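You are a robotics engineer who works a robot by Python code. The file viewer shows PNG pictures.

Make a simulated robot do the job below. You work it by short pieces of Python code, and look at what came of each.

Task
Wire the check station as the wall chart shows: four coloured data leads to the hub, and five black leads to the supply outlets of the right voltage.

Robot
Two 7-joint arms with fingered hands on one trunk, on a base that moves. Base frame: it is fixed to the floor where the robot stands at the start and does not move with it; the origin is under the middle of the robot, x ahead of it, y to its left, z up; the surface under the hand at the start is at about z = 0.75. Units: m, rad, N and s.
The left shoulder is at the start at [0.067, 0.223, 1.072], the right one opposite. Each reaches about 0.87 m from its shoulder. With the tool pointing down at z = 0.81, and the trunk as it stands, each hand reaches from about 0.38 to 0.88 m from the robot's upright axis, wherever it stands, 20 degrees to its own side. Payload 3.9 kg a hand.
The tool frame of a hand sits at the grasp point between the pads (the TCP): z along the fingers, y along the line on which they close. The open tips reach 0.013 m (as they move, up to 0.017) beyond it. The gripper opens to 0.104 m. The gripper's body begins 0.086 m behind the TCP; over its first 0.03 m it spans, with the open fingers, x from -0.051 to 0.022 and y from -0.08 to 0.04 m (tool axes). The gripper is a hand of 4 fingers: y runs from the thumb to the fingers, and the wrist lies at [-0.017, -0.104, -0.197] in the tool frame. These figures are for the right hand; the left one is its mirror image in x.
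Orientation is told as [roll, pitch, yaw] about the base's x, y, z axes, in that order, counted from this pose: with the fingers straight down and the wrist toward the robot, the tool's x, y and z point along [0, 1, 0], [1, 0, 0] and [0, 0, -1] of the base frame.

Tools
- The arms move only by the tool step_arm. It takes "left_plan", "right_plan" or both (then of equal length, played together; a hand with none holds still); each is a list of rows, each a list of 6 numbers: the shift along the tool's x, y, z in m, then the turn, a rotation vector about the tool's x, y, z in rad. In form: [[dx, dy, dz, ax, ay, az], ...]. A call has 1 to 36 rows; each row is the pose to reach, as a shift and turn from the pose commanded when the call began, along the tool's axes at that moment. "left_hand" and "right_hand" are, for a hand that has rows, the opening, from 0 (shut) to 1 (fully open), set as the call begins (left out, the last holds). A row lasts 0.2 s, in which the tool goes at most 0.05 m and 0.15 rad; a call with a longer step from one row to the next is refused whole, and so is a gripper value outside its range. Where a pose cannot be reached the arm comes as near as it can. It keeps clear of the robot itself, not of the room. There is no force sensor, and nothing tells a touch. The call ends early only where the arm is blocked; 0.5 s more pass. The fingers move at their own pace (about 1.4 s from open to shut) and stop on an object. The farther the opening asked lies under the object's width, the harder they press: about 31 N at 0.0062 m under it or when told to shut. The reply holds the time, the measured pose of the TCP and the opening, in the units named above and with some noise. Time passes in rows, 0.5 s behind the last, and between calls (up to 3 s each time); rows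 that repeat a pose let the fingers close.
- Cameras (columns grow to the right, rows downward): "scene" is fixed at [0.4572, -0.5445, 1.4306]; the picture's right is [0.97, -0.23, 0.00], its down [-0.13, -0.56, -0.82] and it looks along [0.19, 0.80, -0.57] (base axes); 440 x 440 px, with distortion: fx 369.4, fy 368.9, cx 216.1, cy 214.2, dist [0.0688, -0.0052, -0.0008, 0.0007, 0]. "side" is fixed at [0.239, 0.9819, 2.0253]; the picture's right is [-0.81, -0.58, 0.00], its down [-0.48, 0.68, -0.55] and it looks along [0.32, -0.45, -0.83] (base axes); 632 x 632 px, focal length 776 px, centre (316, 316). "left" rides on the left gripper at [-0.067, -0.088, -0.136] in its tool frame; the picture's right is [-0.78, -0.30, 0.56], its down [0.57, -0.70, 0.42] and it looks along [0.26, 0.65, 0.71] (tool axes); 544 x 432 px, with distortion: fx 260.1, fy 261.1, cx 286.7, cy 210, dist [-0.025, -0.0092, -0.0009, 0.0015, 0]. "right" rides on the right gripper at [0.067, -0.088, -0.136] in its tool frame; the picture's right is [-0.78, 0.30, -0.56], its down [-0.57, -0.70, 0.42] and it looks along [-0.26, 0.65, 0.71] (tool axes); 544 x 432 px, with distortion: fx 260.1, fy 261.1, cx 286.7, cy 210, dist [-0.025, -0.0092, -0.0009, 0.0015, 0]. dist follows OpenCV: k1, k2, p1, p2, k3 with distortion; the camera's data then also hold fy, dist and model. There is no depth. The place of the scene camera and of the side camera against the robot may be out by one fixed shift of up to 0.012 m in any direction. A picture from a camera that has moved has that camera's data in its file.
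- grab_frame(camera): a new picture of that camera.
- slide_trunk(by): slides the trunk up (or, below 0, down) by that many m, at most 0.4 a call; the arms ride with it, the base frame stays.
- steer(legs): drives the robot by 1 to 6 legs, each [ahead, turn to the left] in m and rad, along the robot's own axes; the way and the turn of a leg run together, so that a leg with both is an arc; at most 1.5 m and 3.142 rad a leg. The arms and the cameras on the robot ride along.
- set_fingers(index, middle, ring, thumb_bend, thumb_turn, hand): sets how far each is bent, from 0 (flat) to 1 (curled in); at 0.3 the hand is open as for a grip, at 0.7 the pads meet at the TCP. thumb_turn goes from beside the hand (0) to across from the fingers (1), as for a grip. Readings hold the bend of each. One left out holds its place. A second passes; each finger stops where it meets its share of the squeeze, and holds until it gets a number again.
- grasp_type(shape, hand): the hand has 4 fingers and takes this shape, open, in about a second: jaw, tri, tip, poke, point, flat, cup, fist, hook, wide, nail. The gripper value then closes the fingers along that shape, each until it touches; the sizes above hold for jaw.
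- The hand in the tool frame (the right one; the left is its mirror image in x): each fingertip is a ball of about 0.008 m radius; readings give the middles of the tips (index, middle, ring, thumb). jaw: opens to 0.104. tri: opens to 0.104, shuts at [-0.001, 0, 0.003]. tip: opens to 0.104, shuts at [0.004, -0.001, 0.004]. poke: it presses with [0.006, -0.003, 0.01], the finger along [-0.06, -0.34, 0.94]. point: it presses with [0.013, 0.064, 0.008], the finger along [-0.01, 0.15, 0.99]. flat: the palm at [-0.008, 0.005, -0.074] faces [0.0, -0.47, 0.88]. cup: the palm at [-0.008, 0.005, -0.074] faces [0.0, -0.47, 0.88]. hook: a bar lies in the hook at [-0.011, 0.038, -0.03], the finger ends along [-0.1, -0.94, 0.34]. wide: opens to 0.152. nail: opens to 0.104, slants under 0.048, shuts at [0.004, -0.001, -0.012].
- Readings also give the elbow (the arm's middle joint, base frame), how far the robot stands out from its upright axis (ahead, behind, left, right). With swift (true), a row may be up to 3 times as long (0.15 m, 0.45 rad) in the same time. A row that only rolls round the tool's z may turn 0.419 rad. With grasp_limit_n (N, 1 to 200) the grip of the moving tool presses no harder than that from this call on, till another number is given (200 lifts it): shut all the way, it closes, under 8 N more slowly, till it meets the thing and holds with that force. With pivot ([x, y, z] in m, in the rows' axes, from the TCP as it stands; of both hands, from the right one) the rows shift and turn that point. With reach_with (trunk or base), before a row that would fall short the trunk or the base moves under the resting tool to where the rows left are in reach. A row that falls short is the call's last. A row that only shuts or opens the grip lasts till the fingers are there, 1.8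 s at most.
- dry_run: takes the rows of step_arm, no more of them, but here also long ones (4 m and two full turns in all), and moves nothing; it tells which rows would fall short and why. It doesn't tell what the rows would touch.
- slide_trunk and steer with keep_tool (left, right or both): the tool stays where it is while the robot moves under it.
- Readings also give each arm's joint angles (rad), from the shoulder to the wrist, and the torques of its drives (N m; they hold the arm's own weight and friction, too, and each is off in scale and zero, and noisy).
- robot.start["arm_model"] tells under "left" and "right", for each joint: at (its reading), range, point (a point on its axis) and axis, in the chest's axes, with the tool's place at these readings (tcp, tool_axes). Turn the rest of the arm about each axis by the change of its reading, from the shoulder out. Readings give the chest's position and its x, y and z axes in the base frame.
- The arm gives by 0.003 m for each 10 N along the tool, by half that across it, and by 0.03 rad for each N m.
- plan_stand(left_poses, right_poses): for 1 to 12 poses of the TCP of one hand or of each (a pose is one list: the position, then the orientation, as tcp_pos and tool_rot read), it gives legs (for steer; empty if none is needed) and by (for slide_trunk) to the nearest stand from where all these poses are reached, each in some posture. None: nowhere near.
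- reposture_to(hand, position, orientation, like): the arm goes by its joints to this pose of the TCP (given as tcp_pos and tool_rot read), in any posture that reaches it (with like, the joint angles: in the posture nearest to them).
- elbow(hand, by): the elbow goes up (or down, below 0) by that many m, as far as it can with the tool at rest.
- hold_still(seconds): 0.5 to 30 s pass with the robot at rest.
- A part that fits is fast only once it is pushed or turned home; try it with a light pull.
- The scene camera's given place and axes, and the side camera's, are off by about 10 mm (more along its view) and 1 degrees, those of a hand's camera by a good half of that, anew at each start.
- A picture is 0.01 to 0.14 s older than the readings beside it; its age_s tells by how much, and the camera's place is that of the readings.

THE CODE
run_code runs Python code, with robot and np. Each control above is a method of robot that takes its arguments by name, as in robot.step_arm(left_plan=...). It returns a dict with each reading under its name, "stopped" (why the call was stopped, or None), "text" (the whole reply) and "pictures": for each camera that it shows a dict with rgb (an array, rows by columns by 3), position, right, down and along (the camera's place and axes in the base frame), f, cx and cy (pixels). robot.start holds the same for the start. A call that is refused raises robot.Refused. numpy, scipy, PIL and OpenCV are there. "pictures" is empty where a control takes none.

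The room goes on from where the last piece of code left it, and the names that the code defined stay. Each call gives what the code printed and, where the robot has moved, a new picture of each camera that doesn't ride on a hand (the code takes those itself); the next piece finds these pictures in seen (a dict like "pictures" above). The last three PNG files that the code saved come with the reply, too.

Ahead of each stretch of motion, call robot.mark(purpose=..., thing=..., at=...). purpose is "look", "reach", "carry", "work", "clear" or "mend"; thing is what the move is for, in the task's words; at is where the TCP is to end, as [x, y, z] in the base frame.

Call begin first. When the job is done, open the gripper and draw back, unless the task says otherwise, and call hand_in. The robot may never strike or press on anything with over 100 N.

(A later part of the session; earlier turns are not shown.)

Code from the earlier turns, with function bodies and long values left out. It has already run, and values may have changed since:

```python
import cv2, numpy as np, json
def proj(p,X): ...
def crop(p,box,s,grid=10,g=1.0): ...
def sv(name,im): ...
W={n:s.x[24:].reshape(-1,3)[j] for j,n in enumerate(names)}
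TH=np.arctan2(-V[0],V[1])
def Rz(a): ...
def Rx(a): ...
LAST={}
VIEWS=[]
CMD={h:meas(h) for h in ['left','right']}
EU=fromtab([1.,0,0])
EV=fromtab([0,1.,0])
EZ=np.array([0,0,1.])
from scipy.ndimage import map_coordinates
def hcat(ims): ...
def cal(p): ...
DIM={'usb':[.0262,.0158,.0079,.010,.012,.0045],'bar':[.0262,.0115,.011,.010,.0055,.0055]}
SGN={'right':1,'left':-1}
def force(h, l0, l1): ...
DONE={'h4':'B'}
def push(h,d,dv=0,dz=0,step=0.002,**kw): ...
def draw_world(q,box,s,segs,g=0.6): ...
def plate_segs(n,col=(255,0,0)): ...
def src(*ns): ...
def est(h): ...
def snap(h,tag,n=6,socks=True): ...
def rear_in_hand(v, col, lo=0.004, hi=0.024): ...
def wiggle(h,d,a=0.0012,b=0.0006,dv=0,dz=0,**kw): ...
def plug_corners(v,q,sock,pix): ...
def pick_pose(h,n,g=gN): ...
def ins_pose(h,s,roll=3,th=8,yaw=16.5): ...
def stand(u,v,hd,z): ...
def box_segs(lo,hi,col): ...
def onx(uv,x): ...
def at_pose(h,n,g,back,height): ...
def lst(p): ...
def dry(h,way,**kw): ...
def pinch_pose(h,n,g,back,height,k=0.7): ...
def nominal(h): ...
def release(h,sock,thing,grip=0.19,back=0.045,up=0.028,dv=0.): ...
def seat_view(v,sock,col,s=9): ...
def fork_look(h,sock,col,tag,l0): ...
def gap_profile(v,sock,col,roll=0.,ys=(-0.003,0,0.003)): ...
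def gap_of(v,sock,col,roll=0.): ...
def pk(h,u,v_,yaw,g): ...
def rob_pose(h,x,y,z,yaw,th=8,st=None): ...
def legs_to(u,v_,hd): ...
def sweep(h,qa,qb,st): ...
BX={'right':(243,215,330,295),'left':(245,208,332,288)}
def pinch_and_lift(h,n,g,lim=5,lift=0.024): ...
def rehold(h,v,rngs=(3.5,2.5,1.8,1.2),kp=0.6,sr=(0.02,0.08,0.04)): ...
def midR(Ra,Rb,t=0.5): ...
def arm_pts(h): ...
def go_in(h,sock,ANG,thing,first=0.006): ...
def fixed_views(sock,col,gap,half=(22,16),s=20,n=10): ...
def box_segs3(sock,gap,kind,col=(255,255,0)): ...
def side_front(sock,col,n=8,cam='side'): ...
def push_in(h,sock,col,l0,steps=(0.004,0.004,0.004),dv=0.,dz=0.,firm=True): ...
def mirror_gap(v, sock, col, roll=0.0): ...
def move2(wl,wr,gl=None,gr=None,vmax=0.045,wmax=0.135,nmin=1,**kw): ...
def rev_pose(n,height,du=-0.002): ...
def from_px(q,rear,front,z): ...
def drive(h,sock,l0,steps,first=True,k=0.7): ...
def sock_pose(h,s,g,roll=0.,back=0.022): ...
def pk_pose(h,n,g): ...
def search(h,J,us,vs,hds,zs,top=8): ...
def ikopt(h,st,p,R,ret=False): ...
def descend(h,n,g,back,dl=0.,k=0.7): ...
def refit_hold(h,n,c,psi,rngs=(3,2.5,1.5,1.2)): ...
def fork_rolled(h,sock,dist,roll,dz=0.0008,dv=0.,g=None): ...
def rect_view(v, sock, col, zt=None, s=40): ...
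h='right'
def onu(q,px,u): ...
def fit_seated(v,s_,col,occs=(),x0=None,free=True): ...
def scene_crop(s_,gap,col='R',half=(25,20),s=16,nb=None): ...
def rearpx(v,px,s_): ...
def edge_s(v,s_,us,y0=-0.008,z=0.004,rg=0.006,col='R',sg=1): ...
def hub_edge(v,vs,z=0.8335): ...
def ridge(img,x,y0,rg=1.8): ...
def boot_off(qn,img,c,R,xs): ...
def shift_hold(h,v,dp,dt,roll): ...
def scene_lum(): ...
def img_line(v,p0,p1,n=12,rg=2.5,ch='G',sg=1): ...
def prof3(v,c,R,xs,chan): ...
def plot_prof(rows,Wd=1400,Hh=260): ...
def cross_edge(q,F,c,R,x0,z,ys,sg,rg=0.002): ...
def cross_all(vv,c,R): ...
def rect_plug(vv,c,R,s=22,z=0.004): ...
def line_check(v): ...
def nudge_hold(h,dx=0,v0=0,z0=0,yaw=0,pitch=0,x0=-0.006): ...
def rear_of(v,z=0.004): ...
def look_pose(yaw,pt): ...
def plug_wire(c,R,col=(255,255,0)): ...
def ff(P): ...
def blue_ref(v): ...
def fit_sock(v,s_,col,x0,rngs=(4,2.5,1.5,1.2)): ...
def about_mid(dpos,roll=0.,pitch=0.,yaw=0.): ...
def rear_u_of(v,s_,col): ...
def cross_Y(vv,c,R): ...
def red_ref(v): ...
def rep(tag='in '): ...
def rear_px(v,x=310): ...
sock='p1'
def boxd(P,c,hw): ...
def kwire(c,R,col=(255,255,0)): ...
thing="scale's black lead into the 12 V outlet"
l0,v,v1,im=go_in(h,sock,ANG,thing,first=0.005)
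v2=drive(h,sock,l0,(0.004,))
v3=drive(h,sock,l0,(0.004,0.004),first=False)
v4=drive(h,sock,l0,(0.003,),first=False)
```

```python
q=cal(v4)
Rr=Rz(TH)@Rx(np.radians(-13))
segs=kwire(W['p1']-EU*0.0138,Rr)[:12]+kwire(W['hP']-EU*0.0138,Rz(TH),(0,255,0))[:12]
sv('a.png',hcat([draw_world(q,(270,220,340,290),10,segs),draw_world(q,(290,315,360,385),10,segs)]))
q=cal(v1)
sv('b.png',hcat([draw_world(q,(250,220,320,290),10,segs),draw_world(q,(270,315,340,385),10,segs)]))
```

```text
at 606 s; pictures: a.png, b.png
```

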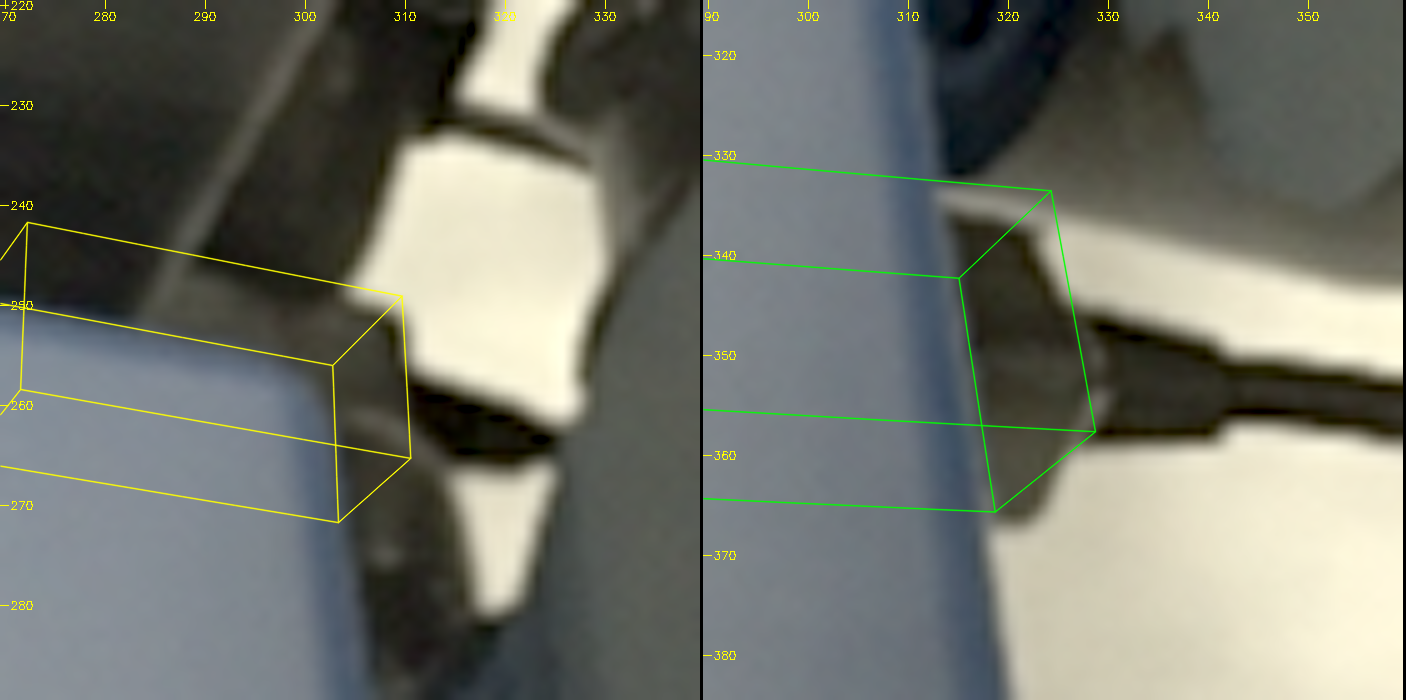

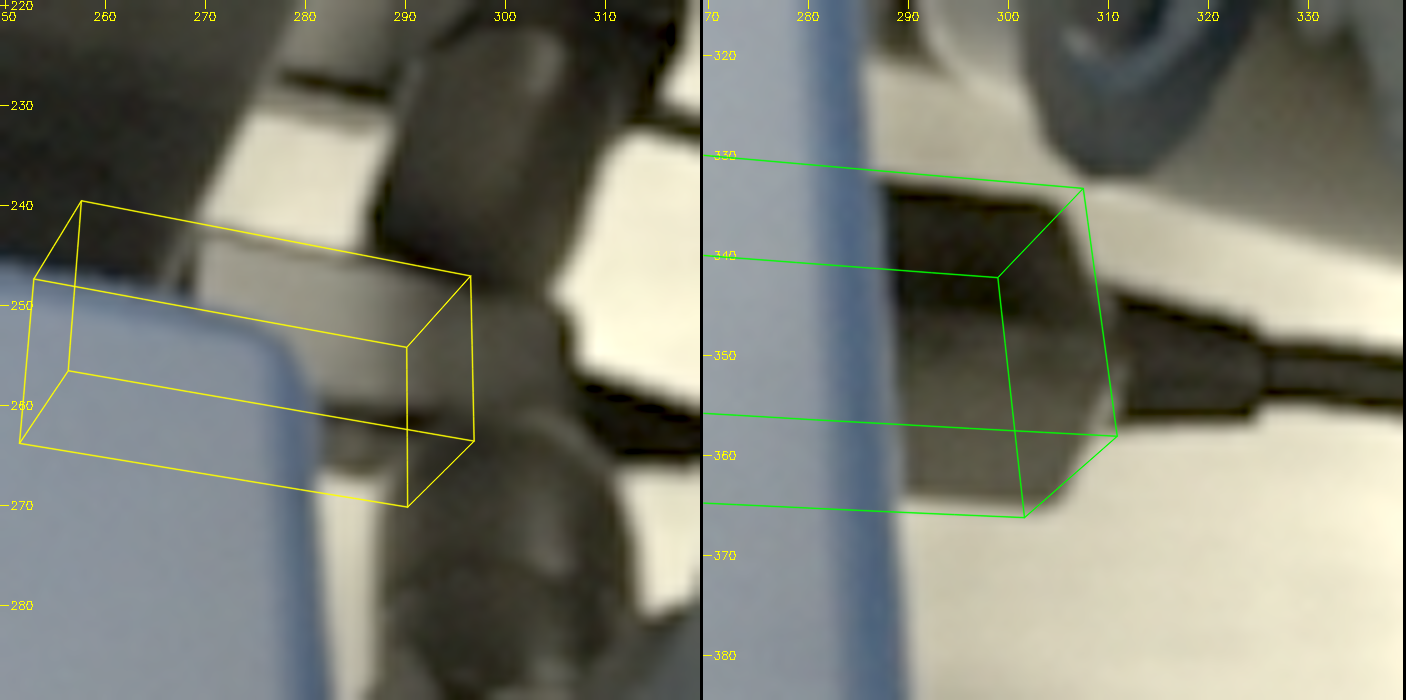

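```python
push(h,-((CMD[h][0]-est(h)[0])@EU+0.0003),step=0.004)
print('F',force(h,l0,LAST))
DONE[sock]='K'
v=release(h,sock,thing,grip=0.16,back=0.075,up=0.03,dv=0.004)
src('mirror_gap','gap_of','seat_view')
sv('b.png',crop(v,(0,0,544,432),2,0,0.7))
```

```text
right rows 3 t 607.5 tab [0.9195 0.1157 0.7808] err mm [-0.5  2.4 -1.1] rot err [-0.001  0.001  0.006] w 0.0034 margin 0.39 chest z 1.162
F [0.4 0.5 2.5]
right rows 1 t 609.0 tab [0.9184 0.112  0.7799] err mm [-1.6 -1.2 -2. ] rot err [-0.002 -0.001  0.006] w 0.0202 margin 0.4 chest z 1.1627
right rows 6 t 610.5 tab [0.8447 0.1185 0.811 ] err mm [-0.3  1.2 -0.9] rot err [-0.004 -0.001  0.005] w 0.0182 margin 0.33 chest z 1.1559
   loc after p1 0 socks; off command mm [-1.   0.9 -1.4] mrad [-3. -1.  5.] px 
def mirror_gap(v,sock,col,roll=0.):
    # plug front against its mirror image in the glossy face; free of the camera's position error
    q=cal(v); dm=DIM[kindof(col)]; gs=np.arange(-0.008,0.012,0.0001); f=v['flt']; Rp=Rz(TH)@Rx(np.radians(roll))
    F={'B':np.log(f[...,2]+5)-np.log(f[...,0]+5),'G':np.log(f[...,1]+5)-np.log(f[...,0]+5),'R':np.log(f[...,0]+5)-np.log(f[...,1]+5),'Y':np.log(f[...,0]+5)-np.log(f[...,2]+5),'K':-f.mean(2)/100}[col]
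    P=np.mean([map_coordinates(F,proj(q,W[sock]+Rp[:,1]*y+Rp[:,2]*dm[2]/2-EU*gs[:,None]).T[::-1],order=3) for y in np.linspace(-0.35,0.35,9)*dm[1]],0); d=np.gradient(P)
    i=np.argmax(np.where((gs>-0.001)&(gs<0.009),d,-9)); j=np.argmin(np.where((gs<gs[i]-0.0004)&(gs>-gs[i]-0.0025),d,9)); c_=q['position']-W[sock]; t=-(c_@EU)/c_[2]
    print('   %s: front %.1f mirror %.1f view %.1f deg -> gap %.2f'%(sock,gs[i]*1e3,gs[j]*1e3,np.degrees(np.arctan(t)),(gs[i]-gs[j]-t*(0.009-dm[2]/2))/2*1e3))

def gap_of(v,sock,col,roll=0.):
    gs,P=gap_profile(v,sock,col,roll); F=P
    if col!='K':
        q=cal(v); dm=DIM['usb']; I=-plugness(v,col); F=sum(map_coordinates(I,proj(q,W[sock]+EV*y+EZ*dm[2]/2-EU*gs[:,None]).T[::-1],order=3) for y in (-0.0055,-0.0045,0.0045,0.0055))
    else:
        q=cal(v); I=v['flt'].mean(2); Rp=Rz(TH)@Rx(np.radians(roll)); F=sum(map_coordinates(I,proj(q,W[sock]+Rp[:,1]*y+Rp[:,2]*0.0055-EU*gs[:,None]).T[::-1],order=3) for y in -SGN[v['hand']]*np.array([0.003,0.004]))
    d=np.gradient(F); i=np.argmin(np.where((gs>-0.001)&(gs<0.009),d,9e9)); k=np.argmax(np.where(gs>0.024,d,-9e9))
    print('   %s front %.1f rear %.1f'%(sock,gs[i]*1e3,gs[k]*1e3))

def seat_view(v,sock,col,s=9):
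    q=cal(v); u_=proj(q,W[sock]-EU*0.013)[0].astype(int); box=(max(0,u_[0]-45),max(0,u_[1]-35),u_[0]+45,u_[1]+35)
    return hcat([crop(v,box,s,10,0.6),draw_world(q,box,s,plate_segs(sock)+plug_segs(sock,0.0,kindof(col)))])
at 611 s; pictures: scene, side, b.png
```

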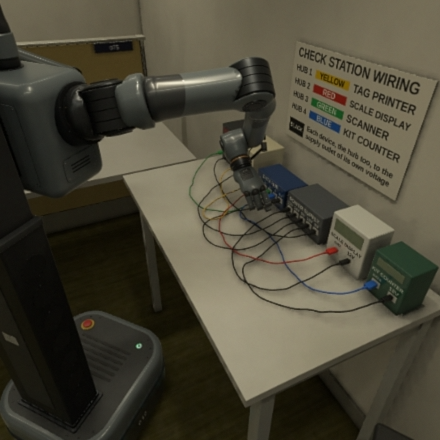

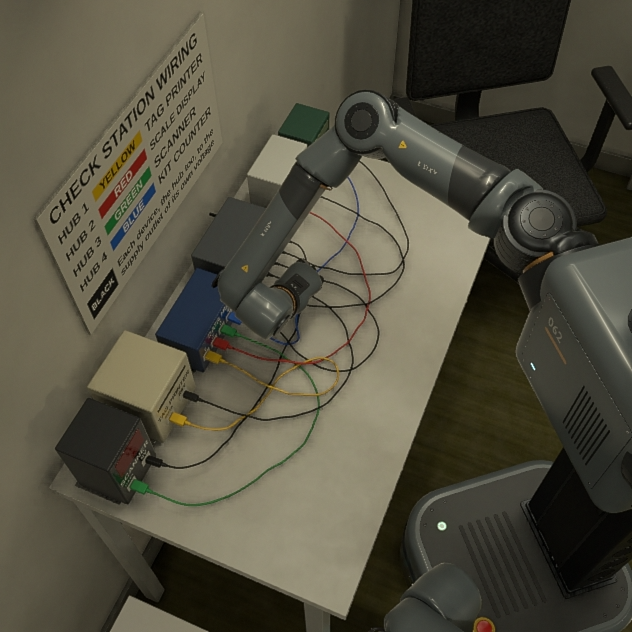

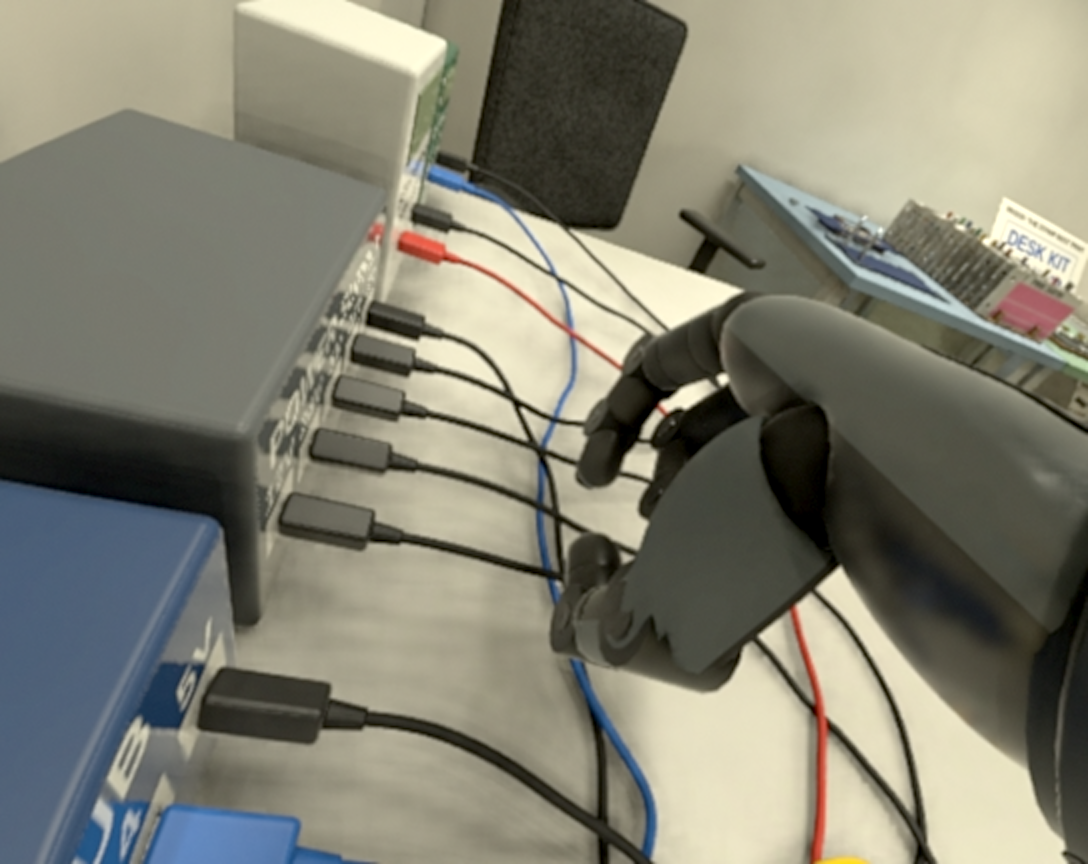

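```python
vv=snap(h,'after p1 b',20,socks=False)
for s_,ro in (('p1',-13),('p2',-13),('p3',-13),('p4',-13),('p5',0),('hP',0)):
    mirror_gap(vv,s_,'K',ro); gap_of(vv,s_,'K',ro)
q=cal(vv)
segs=[]
for s_ in ('p1','p2','p3','p4','p5'): segs+=kwire(W[s_]-EU*0.0138,Rz(TH)@Rx(np.radians(-13)))[:12]+plate_segs(s_)
sv('a.png',hcat([crop(vv,(120,140,230,290),6,10,0.6),draw_world(q,(120,140,230,290),6,segs)]))
sv('b.png',seat_view(vv,'hP','K'))
sv('c.png',hcat([rect_view(vv,s_,'K',s=20) for s_ in ('p1','p2','p3','hP')]))
```

```text
loc after p1 b 0 socks; off command mm [-1.   0.9 -1.4] mrad [-3. -1.  5.] px 
   p1: front 1.5 mirror -0.5 view 12.4 deg -> gap 0.61
   p1 front 1.8 rear 28.4
   p2: front 1.7 mirror -0.5 view 12.4 deg -> gap 0.71
   p2 front 1.8 rear 28.4
   p3: front 1.4 mirror -0.7 view 12.4 deg -> gap 0.66
   p3 front 1.6 rear 28.4
   p4: front 1.2 mirror -0.6 view 12.4 deg -> gap 0.51
   p4 front 1.4 rear 28.0
   p5: front 1.6 mirror -0.6 view 12.4 deg -> gap 0.71
   p5 front 1.8 rear 28.2
   hP: front 1.3 mirror -0.6 view 12.4 deg -> gap 0.56
   hP front 2.0 rear 28.4
at 611 s; pictures: a.png, b.png, c.png
```

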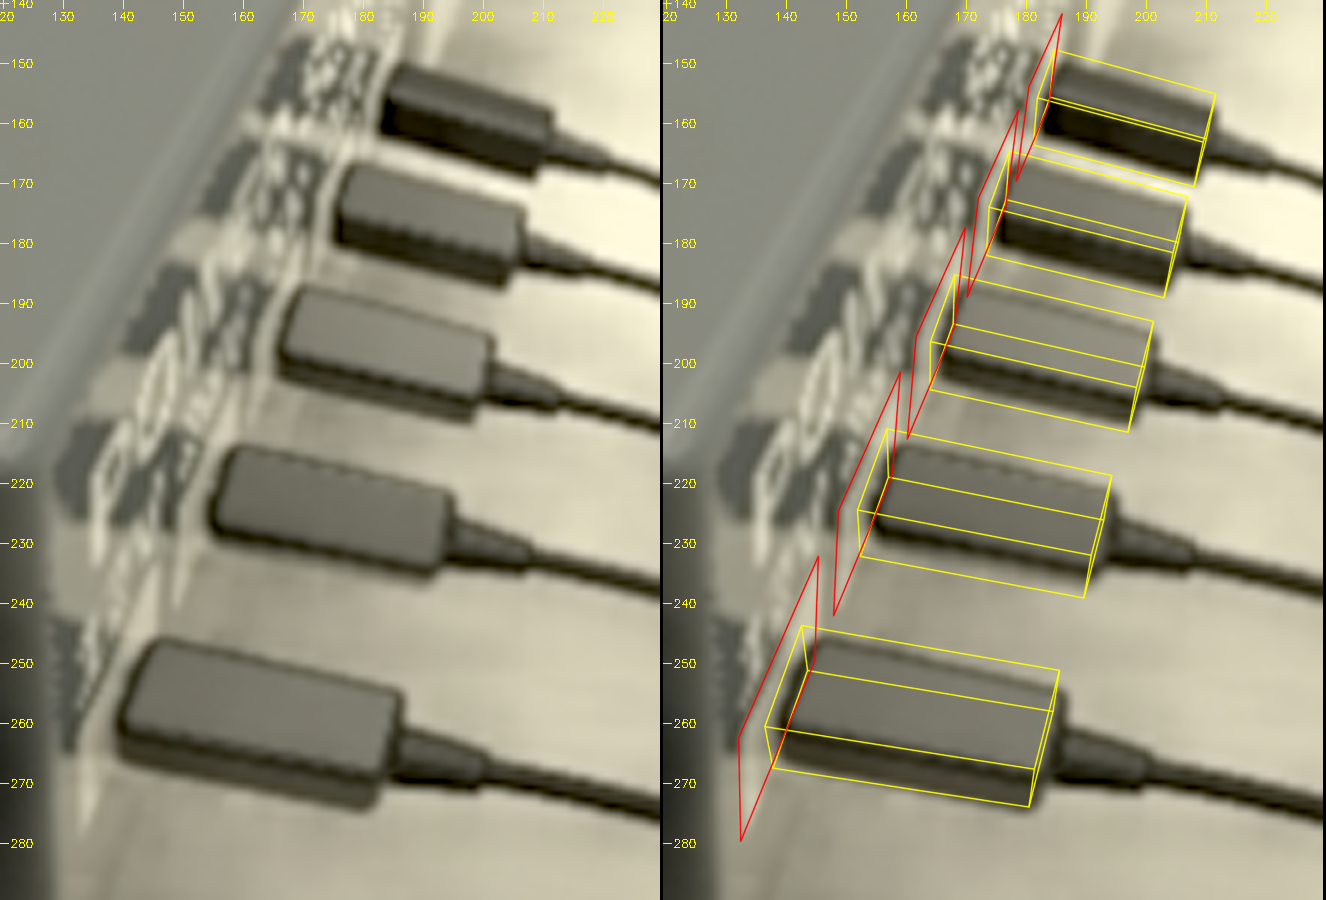

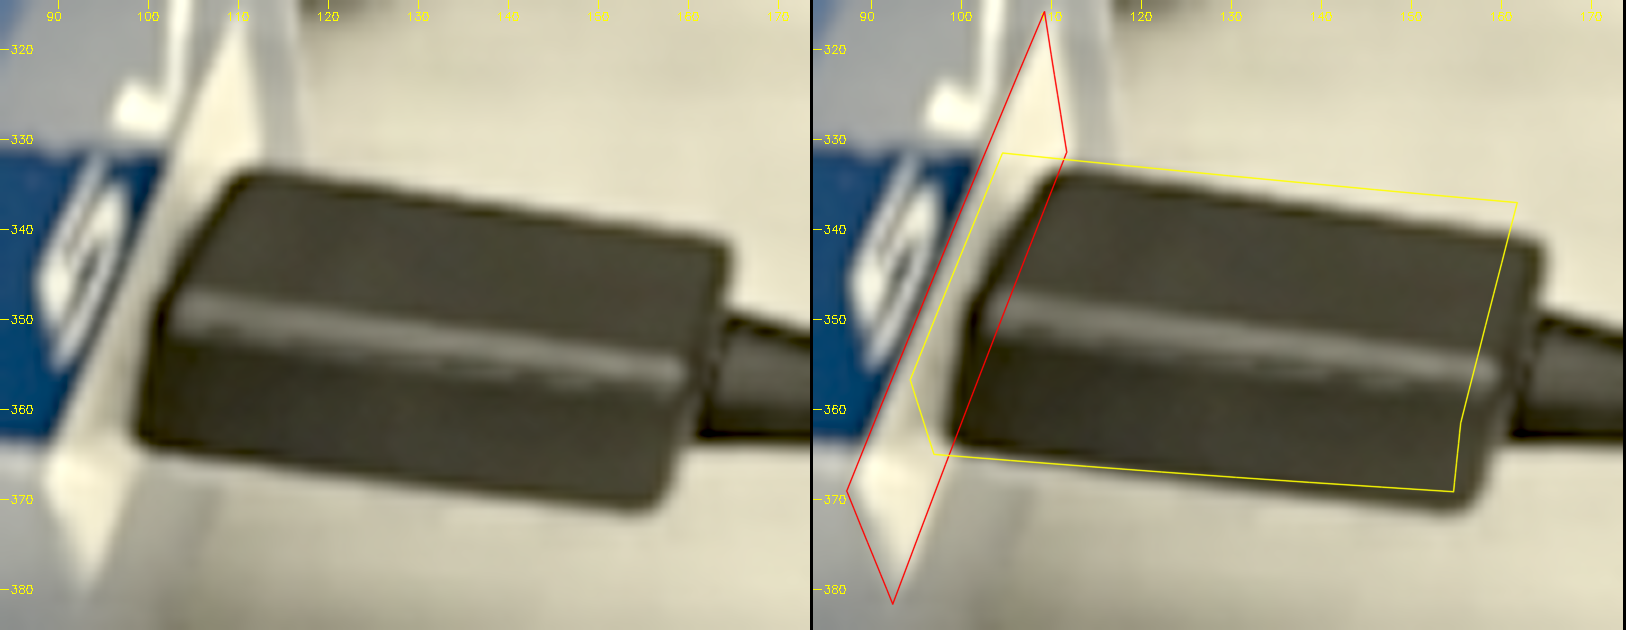

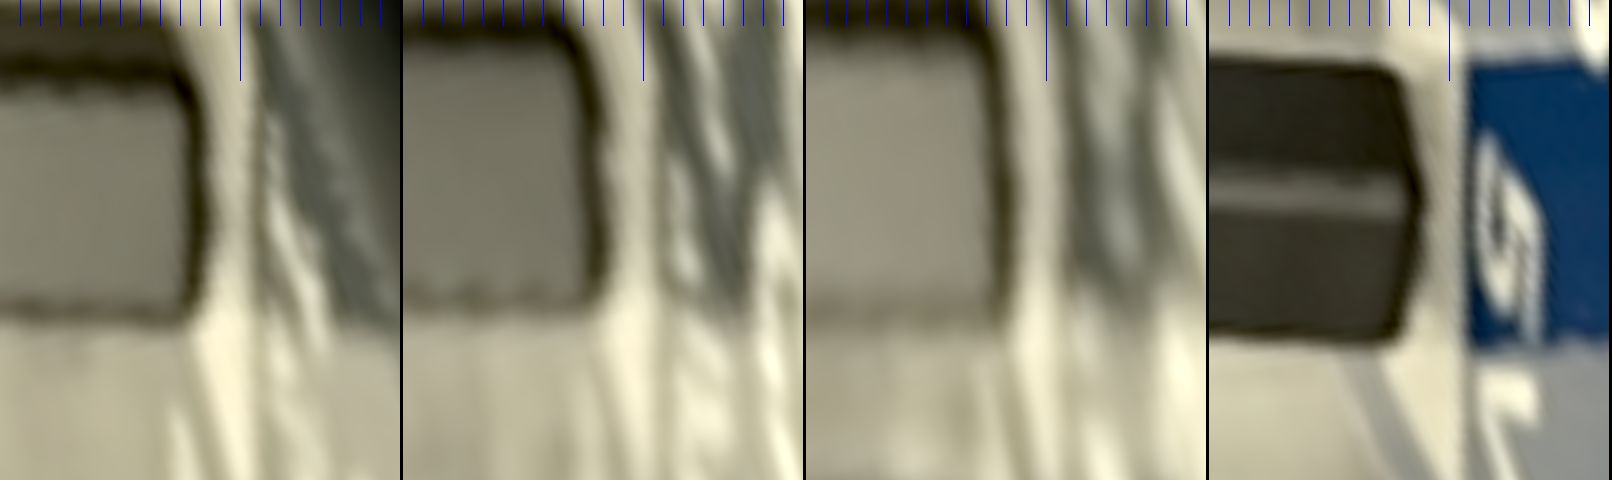

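```python
COL=dict(h1='Y',h2='R',h3='G',h4='B',prD='Y',scD='G',sdD='R',kcD='B')
for i,x in enumerate(VIEWS):
    if i>150: print(i,x['tag'],x['hand'],round(x['log']['clock']) if 'log' in x else '',end=' | ')
```

```text
151 lift K2l right 276 | 152 mid K2l right 279 | 153 before p4 right 282 | 154 at p4 right 283 | 155 in p4 right 284 | 156 in p4 right 285 | 157 in p4 right 286 | 158 in p4 right 286 | 159 in p4 right 287 | 160 after p4 right 291 | 161 over K3l right 294 | 162 pinch K3l right 297 | 163 lift K3l right 298 | 164 before hP right 302 | 165 at hP right 303 | 166 in hP right 304 | 167 in hP right 305 | 168 in hP right 306 | 169 in hP right 306 | 170 in hP right 307 | 171 after hP right 311 | 172 over K3r left 322 | 173 pinch K3r left 325 | 174 lift K3r left 326 | 175 over K3r left 327 | 176 down K3r left 329 | 177 pinch K3r left 330 | 178 lift K3r left 331 | 179 before p3 left 335 | 180 at p3 left 336 | 181 in p3 left 337 | 182 in p3 left 338 | 183 in p3 left 339 | 184 in p3 left 340 | 185 in p3 left 341 | 186 in p3 left 342 | 187 after p3 left 346 | 188 over K2r left 350 | 189 down K2r left 352 | 190 pinch K2r left 353 | 191 lift K2r left 354 | 192 before kcP left 361 | 193 at kcP left 363 | 194 in kcP left 364 | 195 in kcP left 365 | 196 in kcP left 366 | 197 in kcP left 366 | 198 in kcP left 367 | 199 in kcP left 368 | 200 after kcP left 372 | 201 over Rr left 375 | 202 down Rr left 376 | 203 pinch Rr left 377 | 204 lift Rr left 378 | 205 before sdD left 382 | 206 at sdD left 383 | 207 in sdD left 384 | 208 in sdD left 385 | 209 in sdD left 386 | 210 in sdD left 387 | 211 in sdD left 388 | 212 in sdD left 388 | 213 after sdD left 392 | 214 fork sdD left 394 | 215 fork sdD left 396 | 216 fork sdD left 396 | 217 after sdD left 400 | 218 over K4r left 403 | 219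 down K4r left 404 | 220 pinch K4r left 406 | 221 lift K4r left 407 | 222 before p2 left 411 | 223 at p2 left 412 | 224 in p2 left 414 | 225 in p2 left 414 | 226 in p2 left 415 | 227 in p2 left 416 | 228 in p2 left 416 | 229 in p2 left 417 | 230 in p2 left 418 | 231 in p2 left 418 | 232 after p2 left 422 | 233 fork p2 left 424 | 234 fork p2 left 426 | 235 fork p2 left 426 | 236 fork p2 left 428 | 237 fork p2 left 428 | 238 after p2 left 431 | 239 over Yr left 435 | 240 down Yr left 437 | 241 pinch Yr left 437 | 242 lift Yr left 438 | 243 before prD left 444 | 244 at prD left 445 | 245 in prD left 446 | 246 in prD left 447 | 247 in prD left 448 | 248 in prD left 449 | 249 in prD left 450 | 250 in prD left 450 | 251 after prD left 454 | 252 fork prD left 456 | 253 fork prD left 458 | 254 fork prD left 459 | 255 after prD left 462 | 256 over K5r left 468 | 257 down K5r left 469 | 258 pinch K5r left 470 | 259 lift K5r left 471 | 260 before sdP left 475 | 261 at sdP left 476 | 262 in sdP left 478 | 263 in sdP left 478 | 264 in sdP left 479 | 265 in sdP left 480 | 266 in sdP left 481 | 267 in sdP left 482 | 268 after sdP left 486 | 269 over K4l right 497 | 270 down K4l right 498 | 271 pinch K4l right 499 | 272 lift K4l right 500 | 273 before prP right 504 | 274 at prP right 506 | 275 in prP right 507 | 276 in prP right 508 | 277 in prP right 508 | 278 in prP right 509 | 279 in prP right 510 | 280 in prP right 511 | 281 after prP right 515 | 282 above Rl right 518 | 283 down Rl right 519 | 284 pinch Rl right 520 | 285 lift Rl right 522 | 286 before h2 right 525 | 287 at h2 right 527 | 288 in h2 right 528 | 289 in h2 right 528 | 290 in h2 right 529 | 291 back h2 right 530 | 292 left sees left 530 | 293 at h2 right 531 | 294 in h2 right 532 | 295 in h2 right 532 | 296 at h2 right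 533 | 297 at h2 right 534 | 298 at h2 right 535 | 299 in h2 right 536 | 300 in h2 right 536 | 301 turned h2 right 538 | 302 at h2 right 540 | 303 at h2 right 541 | 304 in h2 right 542 | 305 in h2 right 543 | 306 in h2 right 544 | 307 fork h2 right 548 | 308 fork h2 right 550 | 309 fork h2 right 551 | 310 fork h2 right 553 | 311 fork h2 right 554 | 312 fork h2 right 557 | 313 fork h2 right 564 | 314 fork h2 right 565 | 315 fork h2 right 566 | 316 fork h2 right 567 | 317 fork h2 right 568 | 318 after h2 right 571 | 319 above Yl right 574 | 320 down Yl right 575 | 321 pinch Yl right 576 | 322 lift Yl right 577 | 323 before h1 right 580 | 324 at h1 right 582 | 325 in h1 right 583 | 326 in h1 right 584 | 327 in h1 right 585 | 328 in h1 right 585 | 329 in h1 right 586 | 330 in h1 right 587 | 331 after h1 right 591 | 332 above K5l right 594 | 333 down K5l right 595 | 334 pinch K5l right 596 | 335 lift K5l right 597 | 336 before p1 right 601 | 337 at p1 right 602 | 338 in p1 right 604 | 339 in p1 right 604 | 340 in p1 right 605 | 341 in p1 right 606 | 342 in p1 right 606 | 343 after p1 right 610 | 344 after p1 b right 610 |
at 611 s; pictures: none, as the robot has not moved
```

```python
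ims=[]
for i,x in enumerate(VIEWS):
    if x['tag'].startswith('after') or x['tag'].startswith('before'):
        q=cal(x)
        for s_,col in COL.items():
            d=W[s_]-q['position']; 
            if d@q['along']<0.03: continue
            uv=proj(q,W[s_])[0]; ang=np.degrees(np.arctan2(d@EU,-d[2]))
            if 15<uv[0]<530 and 15<uv[1]<420 and np.linalg.norm(d)<0.30 and ang>2:
                print(i,x['tag'],x['hand'],s_,'dist %.0f ang %.0f'%(np.linalg.norm(d)*1e3,ang),np.round(uv))
```

```text
25 after h4 right h1 dist 256 ang 29 [143. 249.]
25 after h4 right h2 dist 262 ang 29 [169. 224.]
25 after h4 right h3 dist 271 ang 29 [192. 202.]
25 after h4 right h4 dist 284 ang 29 [213. 183.]
55 before set down right h1 dist 132 ang 13 [138. 220.]
55 before set down right h2 dist 148 ang 13 [167. 172.]
55 before set down right h3 dist 168 ang 13 [189. 136.]
55 before set down right h4 dist 192 ang 13 [206. 107.]
62 after blue right h2 dist 178 ang 4 [218. 373.]
62 after blue right h3 dist 181 ang 4 [219. 316.]
62 after blue right h4 dist 189 ang 4 [221. 269.]
82 after h3 right h1 dist 172 ang 4 [220. 376.]
82 after h3 right h2 dist 180 ang 4 [223. 319.]
82 after h3 right h3 dist 193 ang 4 [226. 275.]
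82 after h3 right h4 dist 209 ang 4 [229. 239.]
95 after scP right prD dist 225 ang 6 [209. 149.]
95 after scP right scD dist 189 ang 6 [177. 333.]
100 after scP 2 right prD dist 245 ang 10 [227. 177.]
100 after scP 2 right scD dist 198 ang 10 [216. 343.]
116 after kcD left sdD dist 259 ang 6 [368. 115.]
116 after kcD left kcD dist 174 ang 6 [411. 252.]
120 after kcD 2 left sdD dist 256 ang 11 [347. 122.]
120 after kcD 2 left kcD dist 179 ang 11 [359. 265.]
128 before scD left scD dist 147 ang 11 [426. 226.]
137 after scD left scD dist 170 ang 6 [413. 242.]
153 before p4 right sdD dist 263 ang 14 [191. 154.]
160 after p4 right sdD dist 283 ang 9 [192. 171.]
164 before hP right h2 dist 186 ang 10 [114. 419.]
164 before hP right h3 dist 173 ang 10 [126. 356.]
164 before hP right h4 dist 166 ang 10 [139. 295.]
171 after hP right h2 dist 215 ang 8 [127. 408.]
171 after hP right h3 dist 203 ang 8 [138. 355.]
171 after hP right h4 dist 195 ang 8 [149. 303.]
187 after p3 left h3 dist 251 ang 11 [358.  15.]
187 after p3 left h4 dist 230 ang 11 [367.  48.]
192 before kcP left sdD dist 276 ang 11 [373.  37.]
192 before kcP left kcD dist 169 ang 11 [417. 150.]
200 after kcP left sdD dist 291 ang 6 [367.  69.]
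200 after kcP left kcD dist 191 ang 6 [408. 177.]
205 before sdD left sdD dist 152 ang 16 [453. 219.]
205 before sdD left kcD dist 151 ang 16 [350. 288.]
213 after sdD left sdD dist 174 ang 10 [430. 242.]
217 after sdD left sdD dist 183 ang 11 [387. 276.]
222 before p2 left h4 dist 193 ang 13 [397.  25.]
232 after p2 left h3 dist 226 ang 9 [377.  40.]
232 after p2 left h4 dist 207 ang 9 [386.  78.]
238 after p2 left h2 dist 253 ang 13 [368.  31.]
238 after p2 left h3 dist 233 ang 13 [369.  66.]
238 after p2 left h4 dist 216 ang 13 [370. 103.]
243 before prD left h1 dist 154 ang 17 [294. 213.]
243 before prD left prD dist 154 ang 17 [457. 221.]
243 before prD left scD dist 245 ang 17 [388.  79.]
251 after prD left prD dist 175 ang 13 [437. 235.]
251 after prD left scD dist 262 ang 13 [378. 104.]
255 after prD left prD dist 184 ang 12 [390. 270.]
255 after prD left scD dist 262 ang 12 [374. 128.]
260 before sdP left sdD dist 173 ang 18 [436. 150.]
268 after sdP left sdD dist 193 ang 10 [414. 178.]
273 before prP right h1 dist 217 ang 16 [173. 120.]
273 before prP right h2 dist 240 ang 16 [183.  94.]
273 before prP right h3 dist 264 ang 16 [192.  72.]
273 before prP right h4 dist 290 ang 16 [200.  53.]
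273 before prP right prD dist 155 ang 16 [ 96. 320.]
281 after prP right h1 dist 234 ang 10 [184. 155.]
281 after prP right h2 dist 254 ang 10 [192. 129.]
281 after prP right h3 dist 277 ang 10 [199. 107.]
281 after prP right prD dist 182 ang 10 [126. 339.]
281 after prP right scD dist 220 ang 10 [276. 237.]
286 before h2 right h1 dist 147 ang 15 [118. 255.]
286 before h2 right h2 dist 166 ang 15 [145. 214.]
286 before h2 right h3 dist 188 ang 15 [165. 185.]
286 before h2 right h4 dist 213 ang 15 [180. 162.]
318 after h2 right h1 dist 180 ang 9 [200. 323.]
318 after h2 right h2 dist 192 ang 9 [206. 277.]
318 after h2 right h3 dist 208 ang 9 [210. 240.]
318 after h2 right h4 dist 227 ang 9 [214. 210.]
323 before h1 right h1 dist 176 ang 15 [150. 234.]
323 before h1 right h2 dist 193 ang 15 [166. 197.]
323 before h1 right h3 dist 214 ang 15 [180. 167.]
323 before h1 right h4 dist 236 ang 15 [190. 142.]
331 after h1 right h1 dist 192 ang 8 [161. 256.]
331 after h1 right h2 dist 208 ang 8 [175. 220.]
331 after h1 right h3 dist 227 ang 8 [186. 190.]
331 after h1 right h4 dist 248 ang 8 [195. 165.]
343 after p1 right h2 dist 160 ang 12 [261. 253.]
344 after p1 b right h2 dist 160 ang 12 [261. 253.]
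at 611 s; pictures: none, as the robot has not moved
```

```python
def lab(im,t):
    im=im.copy(); cv2.putText(im,t,(5,im.shape[0]-8),cv2.FONT_HERSHEY_SIMPLEX,0.6,(255,0,255),2); return im
L=[(331,'h1'),(331,'h2'),(331,'h3'),(331,'h4'),(281,'prD'),(255,'prD'),(273,'prD'),(137,'scD'),(255,'scD'),(268,'sdD'),(217,'sdD'),(200,'kcD')]
ims=[]
for i,s_ in L:
    x=VIEWS[i]; print(i,end=''); mirror_gap(x,s_,COL[s_]); gap_of(x,s_,COL[s_]); ims.append(lab(rect_view(x,s_,COL[s_],s=18),'%s %d'%(s_,i)))
sv('a.png',np.vstack([hcat(ims[:4]),hcat(ims[4:8]),hcat(ims[8:])]))
```

```text
331   h1: front 1.0 mirror -0.9 view 7.6 deg -> gap 0.61
Traceback (most recent call last):
  File "code386", line 6, in <module>
    x=VIEWS[i]; print(i,end=''); mirror_gap(x,s_,COL[s_]); gap_of(x,s_,COL[s_]); ims.append(lab(rect_view(x,s_,COL[s_],s=18),'%s %d'%(s_,i)))
                                                           ~~~~~~^^^^^^^^^^^^^^
  File "code134", line 8, in gap_of
    q=cal(v); dm=DIM['usb']; I=-plugness(v,col); F=sum(map_coordinates(I,proj(q,W[sock]+EV*y+EZ*dm[2]/2-EU*gs[:,None]).T[::-1],order=3) for y in (-0.0055,-0.0045,0.0045,0.0055))
                                ~~~~~~~~^^^^^^^
  File "code34", line 31, in plugness
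    F=_pl(p,col)
  File "code30", line 6, in plugness
    c=np.array(COL[col])*B; c=c-(c@B)*B; c/=np.linalg.norm(c)
               ~~~^^^^^
KeyError: 'Y'
at 611 s; pictures: none, as the robot has not moved
```

```python
SCOL=dict(COL)
x=VIEWS[331]; q=cal(x); COL={}
for s_ in ('h1','h2','h3','h4'):
    uv=proj(q,W[s_]-EU*0.014+EZ*0.004)[0].round().astype(int); COL[SCOL[s_]]=tuple(x['flt'][uv[1]-2:uv[1]+3,uv[0]-5:uv[0]+6].reshape(-1,3).mean(0)/255)
print(COL)
ims=[]
for i,s_ in L:
    x=VIEWS[i]; print(i,end=''); mirror_gap(x,s_,SCOL[s_]); ims.append(lab(rect_view(x,s_,SCOL[s_],s=18),'%s %d'%(s_,i)))
sv('a.png',np.vstack([hcat(ims[:4]),hcat(ims[4:8]),hcat(ims[8:])]))
```

```text
{'Y': (np.float32(0.46498877), np.float32(0.3728438), np.float32(0.12469638)), 'R': (np.float32(0.42381448), np.float32(0.17495424), np.float32(0.14083423)), 'G': (np.float32(0.16900769), np.float32(0.36222932), np.float32(0.18368152)), 'B': (np.float32(0.14804989), np.float32(0.26450393), np.float32(0.436511))}
331   h1: front 1.0 mirror -0.9 view 7.6 deg -> gap 0.61
331   h2: front 1.0 mirror -1.2 view 7.6 deg -> gap 0.76
331   h3: front 1.8 mirror -1.3 view 7.6 deg -> gap 1.21
331   h4: front 1.4 mirror -1.4 view 7.6 deg -> gap 1.06
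281   prD: front 1.2 mirror -2.5 view 9.9 deg -> gap 1.42
255   prD: front 1.2 mirror -2.8 view 11.8 deg -> gap 1.48
273   prD: front 1.3 mirror -3.7 view 15.5 deg -> gap 1.81
137   scD: front 0.5 mirror -1.8 view 5.9 deg -> gap 0.89
255   scD: front 0.9 mirror -2.6 view 11.8 deg -> gap 1.23
268   sdD: front 1.5 mirror -1.7 view 9.9 deg -> gap 1.16
217   sdD: front 0.1 mirror -2.5 view 10.7 deg -> gap 0.83
200   kcD: front 0.6 mirror -1.5 view 5.8 deg -> gap 0.79
at 611 s; pictures: a.png
```

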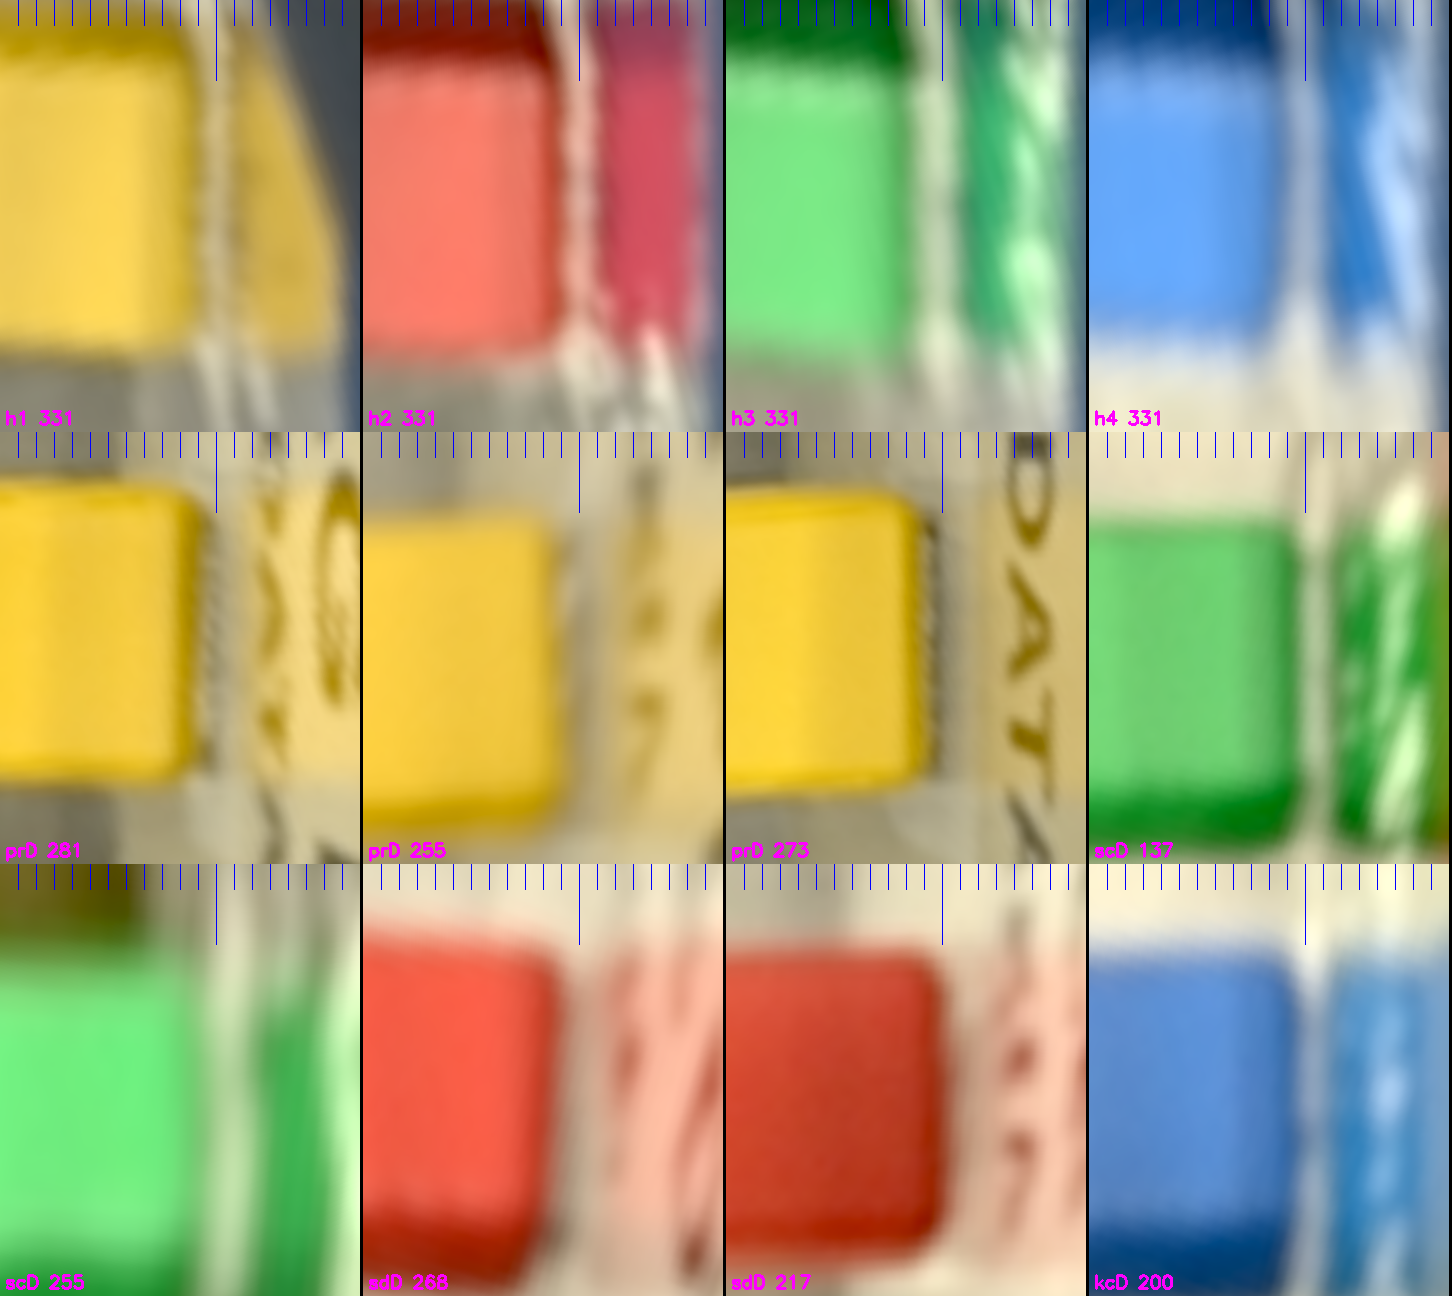

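```python
def edges_u(x,s_,col):
    q=cal(x); dm=DIM['usb']; gs=np.arange(-0.008,0.036,0.00005); f=x['flt']
    F={'B':np.log(f[...,2]+5)-np.log(f[...,0]+5),'G':np.log(f[...,1]+5)-np.log(f[...,0]+5),'R':np.log(f[...,0]+5)-np.log(f[...,1]+5),'Y':np.log(f[...,0]+5)-np.log(f[...,2]+5)}[col]
    pr=lambda ys,F:np.mean([map_coordinates(F,proj(q,W[s_]+EV*y+EZ*dm[2]/2-EU*gs[:,None]).T[::-1],order=3) for y in ys],0)
    P=pr(np.linspace(-0.0055,0.0055,9),F); d=np.gradient(P)
    i=np.argmax(np.where((gs>-0.001)&(gs<0.009),d,-9)); j=np.argmin(np.where((gs<gs[i]-0.0004)&(gs>-0.005),d,9))
    sg=-SGN[x['hand']] if False else (1 if (q['position']-W[s_])@EV>0 else -1)
    P2=pr(-sg*np.array([0.0055,0.006,0.0065]),F); k=np.argmin(np.where(gs>0.024,np.gradient(P2),9))
    c_=q['position']-W[s_]; t=-(c_@EU)/c_[2]
    return np.round(np.array([gs[i],gs[j],gs[k]])*1e3,2),round(np.degrees(np.arctan(t)),1),round(np.linalg.norm(c_)*1e3)
for s_,idx in (('h4',(55,62,82,164,171,187,222,232,238,286,318,323,331)),('h3',(82,164,171,232,238,286,318,323,331)),('h2',(318,323,331)),('h1',(331,)),('prD',(251,255,273,281)),('scD',(137,243,251,255,281)),('sdD',(213,217,260,268)),('kcD',(116,120,192,200,205))):
    for i in idx:
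        try: print(s_,i,VIEWS[i]['hand'],*edges_u(VIEWS[i],s_,SCOL[s_]))
        except Exception as e: print(s_,i,e)
```

```text
h4 55 right [ 3.   -2.05 29.25] 12.9 192
h4 62 right [ 0.45 -1.2  27.4 ] 4.5 189
h4 82 right [ 0.8 -1.6 26.9] 4.0 209
h4 164 right [ 1.35 -1.25 28.05] 9.9 166
h4 171 right [ 1.25 -1.1  27.8 ] 7.7 195
h4 187 left [ 1.5 -1.7 27.6] 10.5 230
h4 222 left [ 1.4  -1.8  27.65] 13.3 193
h4 232 left [ 0.2  -2.8  26.55] 8.7 207
h4 238 left [ 1.2  -2.3  27.75] 13.2 216
h4 286 right [ 1.2  -1.95 27.6 ] 14.9 213
h4 318 right [ 0.65 -2.25 27.45] 8.8 227
h4 323 right [ 1.2  -2.15 28.2 ] 15.1 236
h4 331 right [ 1.35 -1.35 27.9 ] 7.6 248
h3 82 right [ 1.   -1.15 28.4 ] 4.0 193
h3 164 right [ 1.3  -1.25 28.  ] 9.9 173
h3 171 right [ 1.2  -1.15 27.9 ] 7.7 203
h3 232 left [ 0.2 -2.8 26.3] 8.7 226
h3 238 left [ 1.2 -2.4 27.3] 13.2 233
h3 286 right [ 1.15 -2.1  27.3 ] 14.9 188
h3 318 right [ 1.3 -2.2 27.4] 8.8 208
h3 323 right [ 1.85 -2.15 28.25] 15.1 214
h3 331 right [ 1.8  -1.35 28.35] 7.6 227
h2 318 right [ 0.2  -1.85 27.1 ] 8.8 192
h2 323 right [ 0.75 -2.   27.75] 15.1 193
h2 331 right [ 1.   -1.15 27.8 ] 7.6 208
h1 331 right [ 1.05 -0.9  27.85] 7.6 192
prD 251 left [ 1.45 -3.   28.15] 12.6 175
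prD 255 left [ 1.2  -2.75 27.65] 11.8 184
prD 273 right [ 1.3  -3.75 27.9 ] 15.5 155
prD 281 right [ 1.2 -2.5 27.6] 9.9 182
scD 137 left [ 0.55 -1.75 26.7 ] 5.9 170
scD 243 left [ 1.1  -2.8  28.75] 17.4 245
scD 251 left [ 1.25 -2.45 28.75] 12.6 262
scD 255 left [ 0.9  -2.65 27.35] 11.8 262
scD 281 right [ 8.25 -4.1  30.8 ] 9.9 220
sdD 213 left [ 2.7  -2.25 29.05] 10.2 174
sdD 217 left [ 0.05 -3.35 26.6 ] 10.7 183
sdD 260 left [ 0.85 -4.25 27.45] 17.8 173
sdD 268 left [ 1.45 -1.7  27.6 ] 9.9 193
kcD 116 left [ 1.65 -1.25 28.  ] 6.2 174
kcD 120 left [ 1.   -1.2  27.55] 10.9 179
kcD 192 left [ 0.1 -2.3 26.4] 11.2 169
kcD 200 left [ 0.65 -1.55 26.7 ] 5.8 191
kcD 205 left [ 2.25 -2.25 24.35] 16.4 151
at 611 s; pictures: none, as the robot has not moved
```

```python
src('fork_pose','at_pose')
for i in (26,27,28,29,31,32,33,34,35,37,38,41,42,43,45,46,47,48,49,51,52,77,80,81,316):
    x=VIEWS[i]; print(i,x['tag'],np.round(x['tips']*1e3,1).tolist(),x['log'].get('right_opening'),x['log'].get('right_finger bends'))
print(list(LAST.keys()))
sv('a.png',np.vstack([hcat([crop(VIEWS[i],(200,150,420,380),3,0,0.7) for i in (34,48)]),hcat([crop(VIEWS[i],(200,150,420,380),3,0,0.7) for i in (81,316)])]))
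```

```text
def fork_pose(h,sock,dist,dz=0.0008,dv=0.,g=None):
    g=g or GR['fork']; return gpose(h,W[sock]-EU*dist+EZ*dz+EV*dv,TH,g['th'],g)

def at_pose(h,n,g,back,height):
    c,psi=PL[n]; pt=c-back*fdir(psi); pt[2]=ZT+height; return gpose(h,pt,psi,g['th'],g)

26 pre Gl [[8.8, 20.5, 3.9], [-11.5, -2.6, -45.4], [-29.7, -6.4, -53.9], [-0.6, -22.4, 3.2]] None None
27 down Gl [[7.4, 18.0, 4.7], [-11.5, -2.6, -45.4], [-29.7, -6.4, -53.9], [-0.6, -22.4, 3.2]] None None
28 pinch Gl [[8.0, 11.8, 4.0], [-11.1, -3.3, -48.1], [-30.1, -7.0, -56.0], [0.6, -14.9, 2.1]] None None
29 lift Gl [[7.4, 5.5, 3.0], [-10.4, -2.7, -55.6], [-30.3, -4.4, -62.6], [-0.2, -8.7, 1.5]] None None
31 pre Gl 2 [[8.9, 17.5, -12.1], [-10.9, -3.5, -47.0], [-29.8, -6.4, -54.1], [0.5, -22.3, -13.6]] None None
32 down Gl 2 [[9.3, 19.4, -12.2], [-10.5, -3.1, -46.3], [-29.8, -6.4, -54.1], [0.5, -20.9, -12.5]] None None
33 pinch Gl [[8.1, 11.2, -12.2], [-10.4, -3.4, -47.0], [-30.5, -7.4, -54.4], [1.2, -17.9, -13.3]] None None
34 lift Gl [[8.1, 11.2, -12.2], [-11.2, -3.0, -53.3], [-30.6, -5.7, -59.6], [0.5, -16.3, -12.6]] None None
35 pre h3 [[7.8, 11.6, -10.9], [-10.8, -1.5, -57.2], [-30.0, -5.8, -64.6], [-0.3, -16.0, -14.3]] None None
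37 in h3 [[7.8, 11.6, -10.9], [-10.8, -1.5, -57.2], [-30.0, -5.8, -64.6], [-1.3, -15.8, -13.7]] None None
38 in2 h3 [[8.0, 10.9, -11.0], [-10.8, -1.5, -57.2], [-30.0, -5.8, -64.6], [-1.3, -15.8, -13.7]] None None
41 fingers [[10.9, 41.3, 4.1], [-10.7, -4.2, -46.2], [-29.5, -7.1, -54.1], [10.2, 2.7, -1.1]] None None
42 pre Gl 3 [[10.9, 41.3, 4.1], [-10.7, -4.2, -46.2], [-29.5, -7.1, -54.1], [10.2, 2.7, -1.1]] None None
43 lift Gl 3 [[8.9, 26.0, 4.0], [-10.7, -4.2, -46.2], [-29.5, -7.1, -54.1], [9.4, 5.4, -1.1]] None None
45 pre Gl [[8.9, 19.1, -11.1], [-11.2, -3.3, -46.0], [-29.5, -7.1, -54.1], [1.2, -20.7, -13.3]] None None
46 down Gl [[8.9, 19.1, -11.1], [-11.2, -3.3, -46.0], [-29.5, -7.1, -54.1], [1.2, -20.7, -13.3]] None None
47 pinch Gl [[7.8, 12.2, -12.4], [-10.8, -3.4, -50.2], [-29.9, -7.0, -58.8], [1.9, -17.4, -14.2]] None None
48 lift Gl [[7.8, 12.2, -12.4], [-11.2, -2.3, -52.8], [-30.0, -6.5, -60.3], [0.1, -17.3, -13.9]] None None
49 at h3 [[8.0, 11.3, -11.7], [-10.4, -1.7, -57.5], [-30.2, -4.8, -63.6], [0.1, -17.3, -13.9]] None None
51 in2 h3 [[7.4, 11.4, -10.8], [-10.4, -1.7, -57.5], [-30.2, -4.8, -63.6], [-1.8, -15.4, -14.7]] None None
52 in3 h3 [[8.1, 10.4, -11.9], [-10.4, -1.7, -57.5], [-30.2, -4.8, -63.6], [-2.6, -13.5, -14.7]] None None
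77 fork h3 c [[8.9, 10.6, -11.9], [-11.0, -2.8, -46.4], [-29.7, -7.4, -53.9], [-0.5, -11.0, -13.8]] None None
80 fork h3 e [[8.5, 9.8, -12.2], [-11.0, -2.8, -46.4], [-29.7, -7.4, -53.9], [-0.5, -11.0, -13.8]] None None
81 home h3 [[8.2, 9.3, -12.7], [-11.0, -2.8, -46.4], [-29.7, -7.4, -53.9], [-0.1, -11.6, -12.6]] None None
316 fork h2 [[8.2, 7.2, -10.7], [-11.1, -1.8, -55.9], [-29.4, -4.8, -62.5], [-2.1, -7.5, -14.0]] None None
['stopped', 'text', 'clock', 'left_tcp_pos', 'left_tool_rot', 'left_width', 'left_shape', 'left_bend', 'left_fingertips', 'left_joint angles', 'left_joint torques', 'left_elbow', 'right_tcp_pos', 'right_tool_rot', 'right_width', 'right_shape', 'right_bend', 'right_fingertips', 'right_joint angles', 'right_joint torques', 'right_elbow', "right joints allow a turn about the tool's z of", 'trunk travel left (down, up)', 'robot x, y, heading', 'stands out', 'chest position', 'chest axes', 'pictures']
at 611 s; pictures: a.png
```

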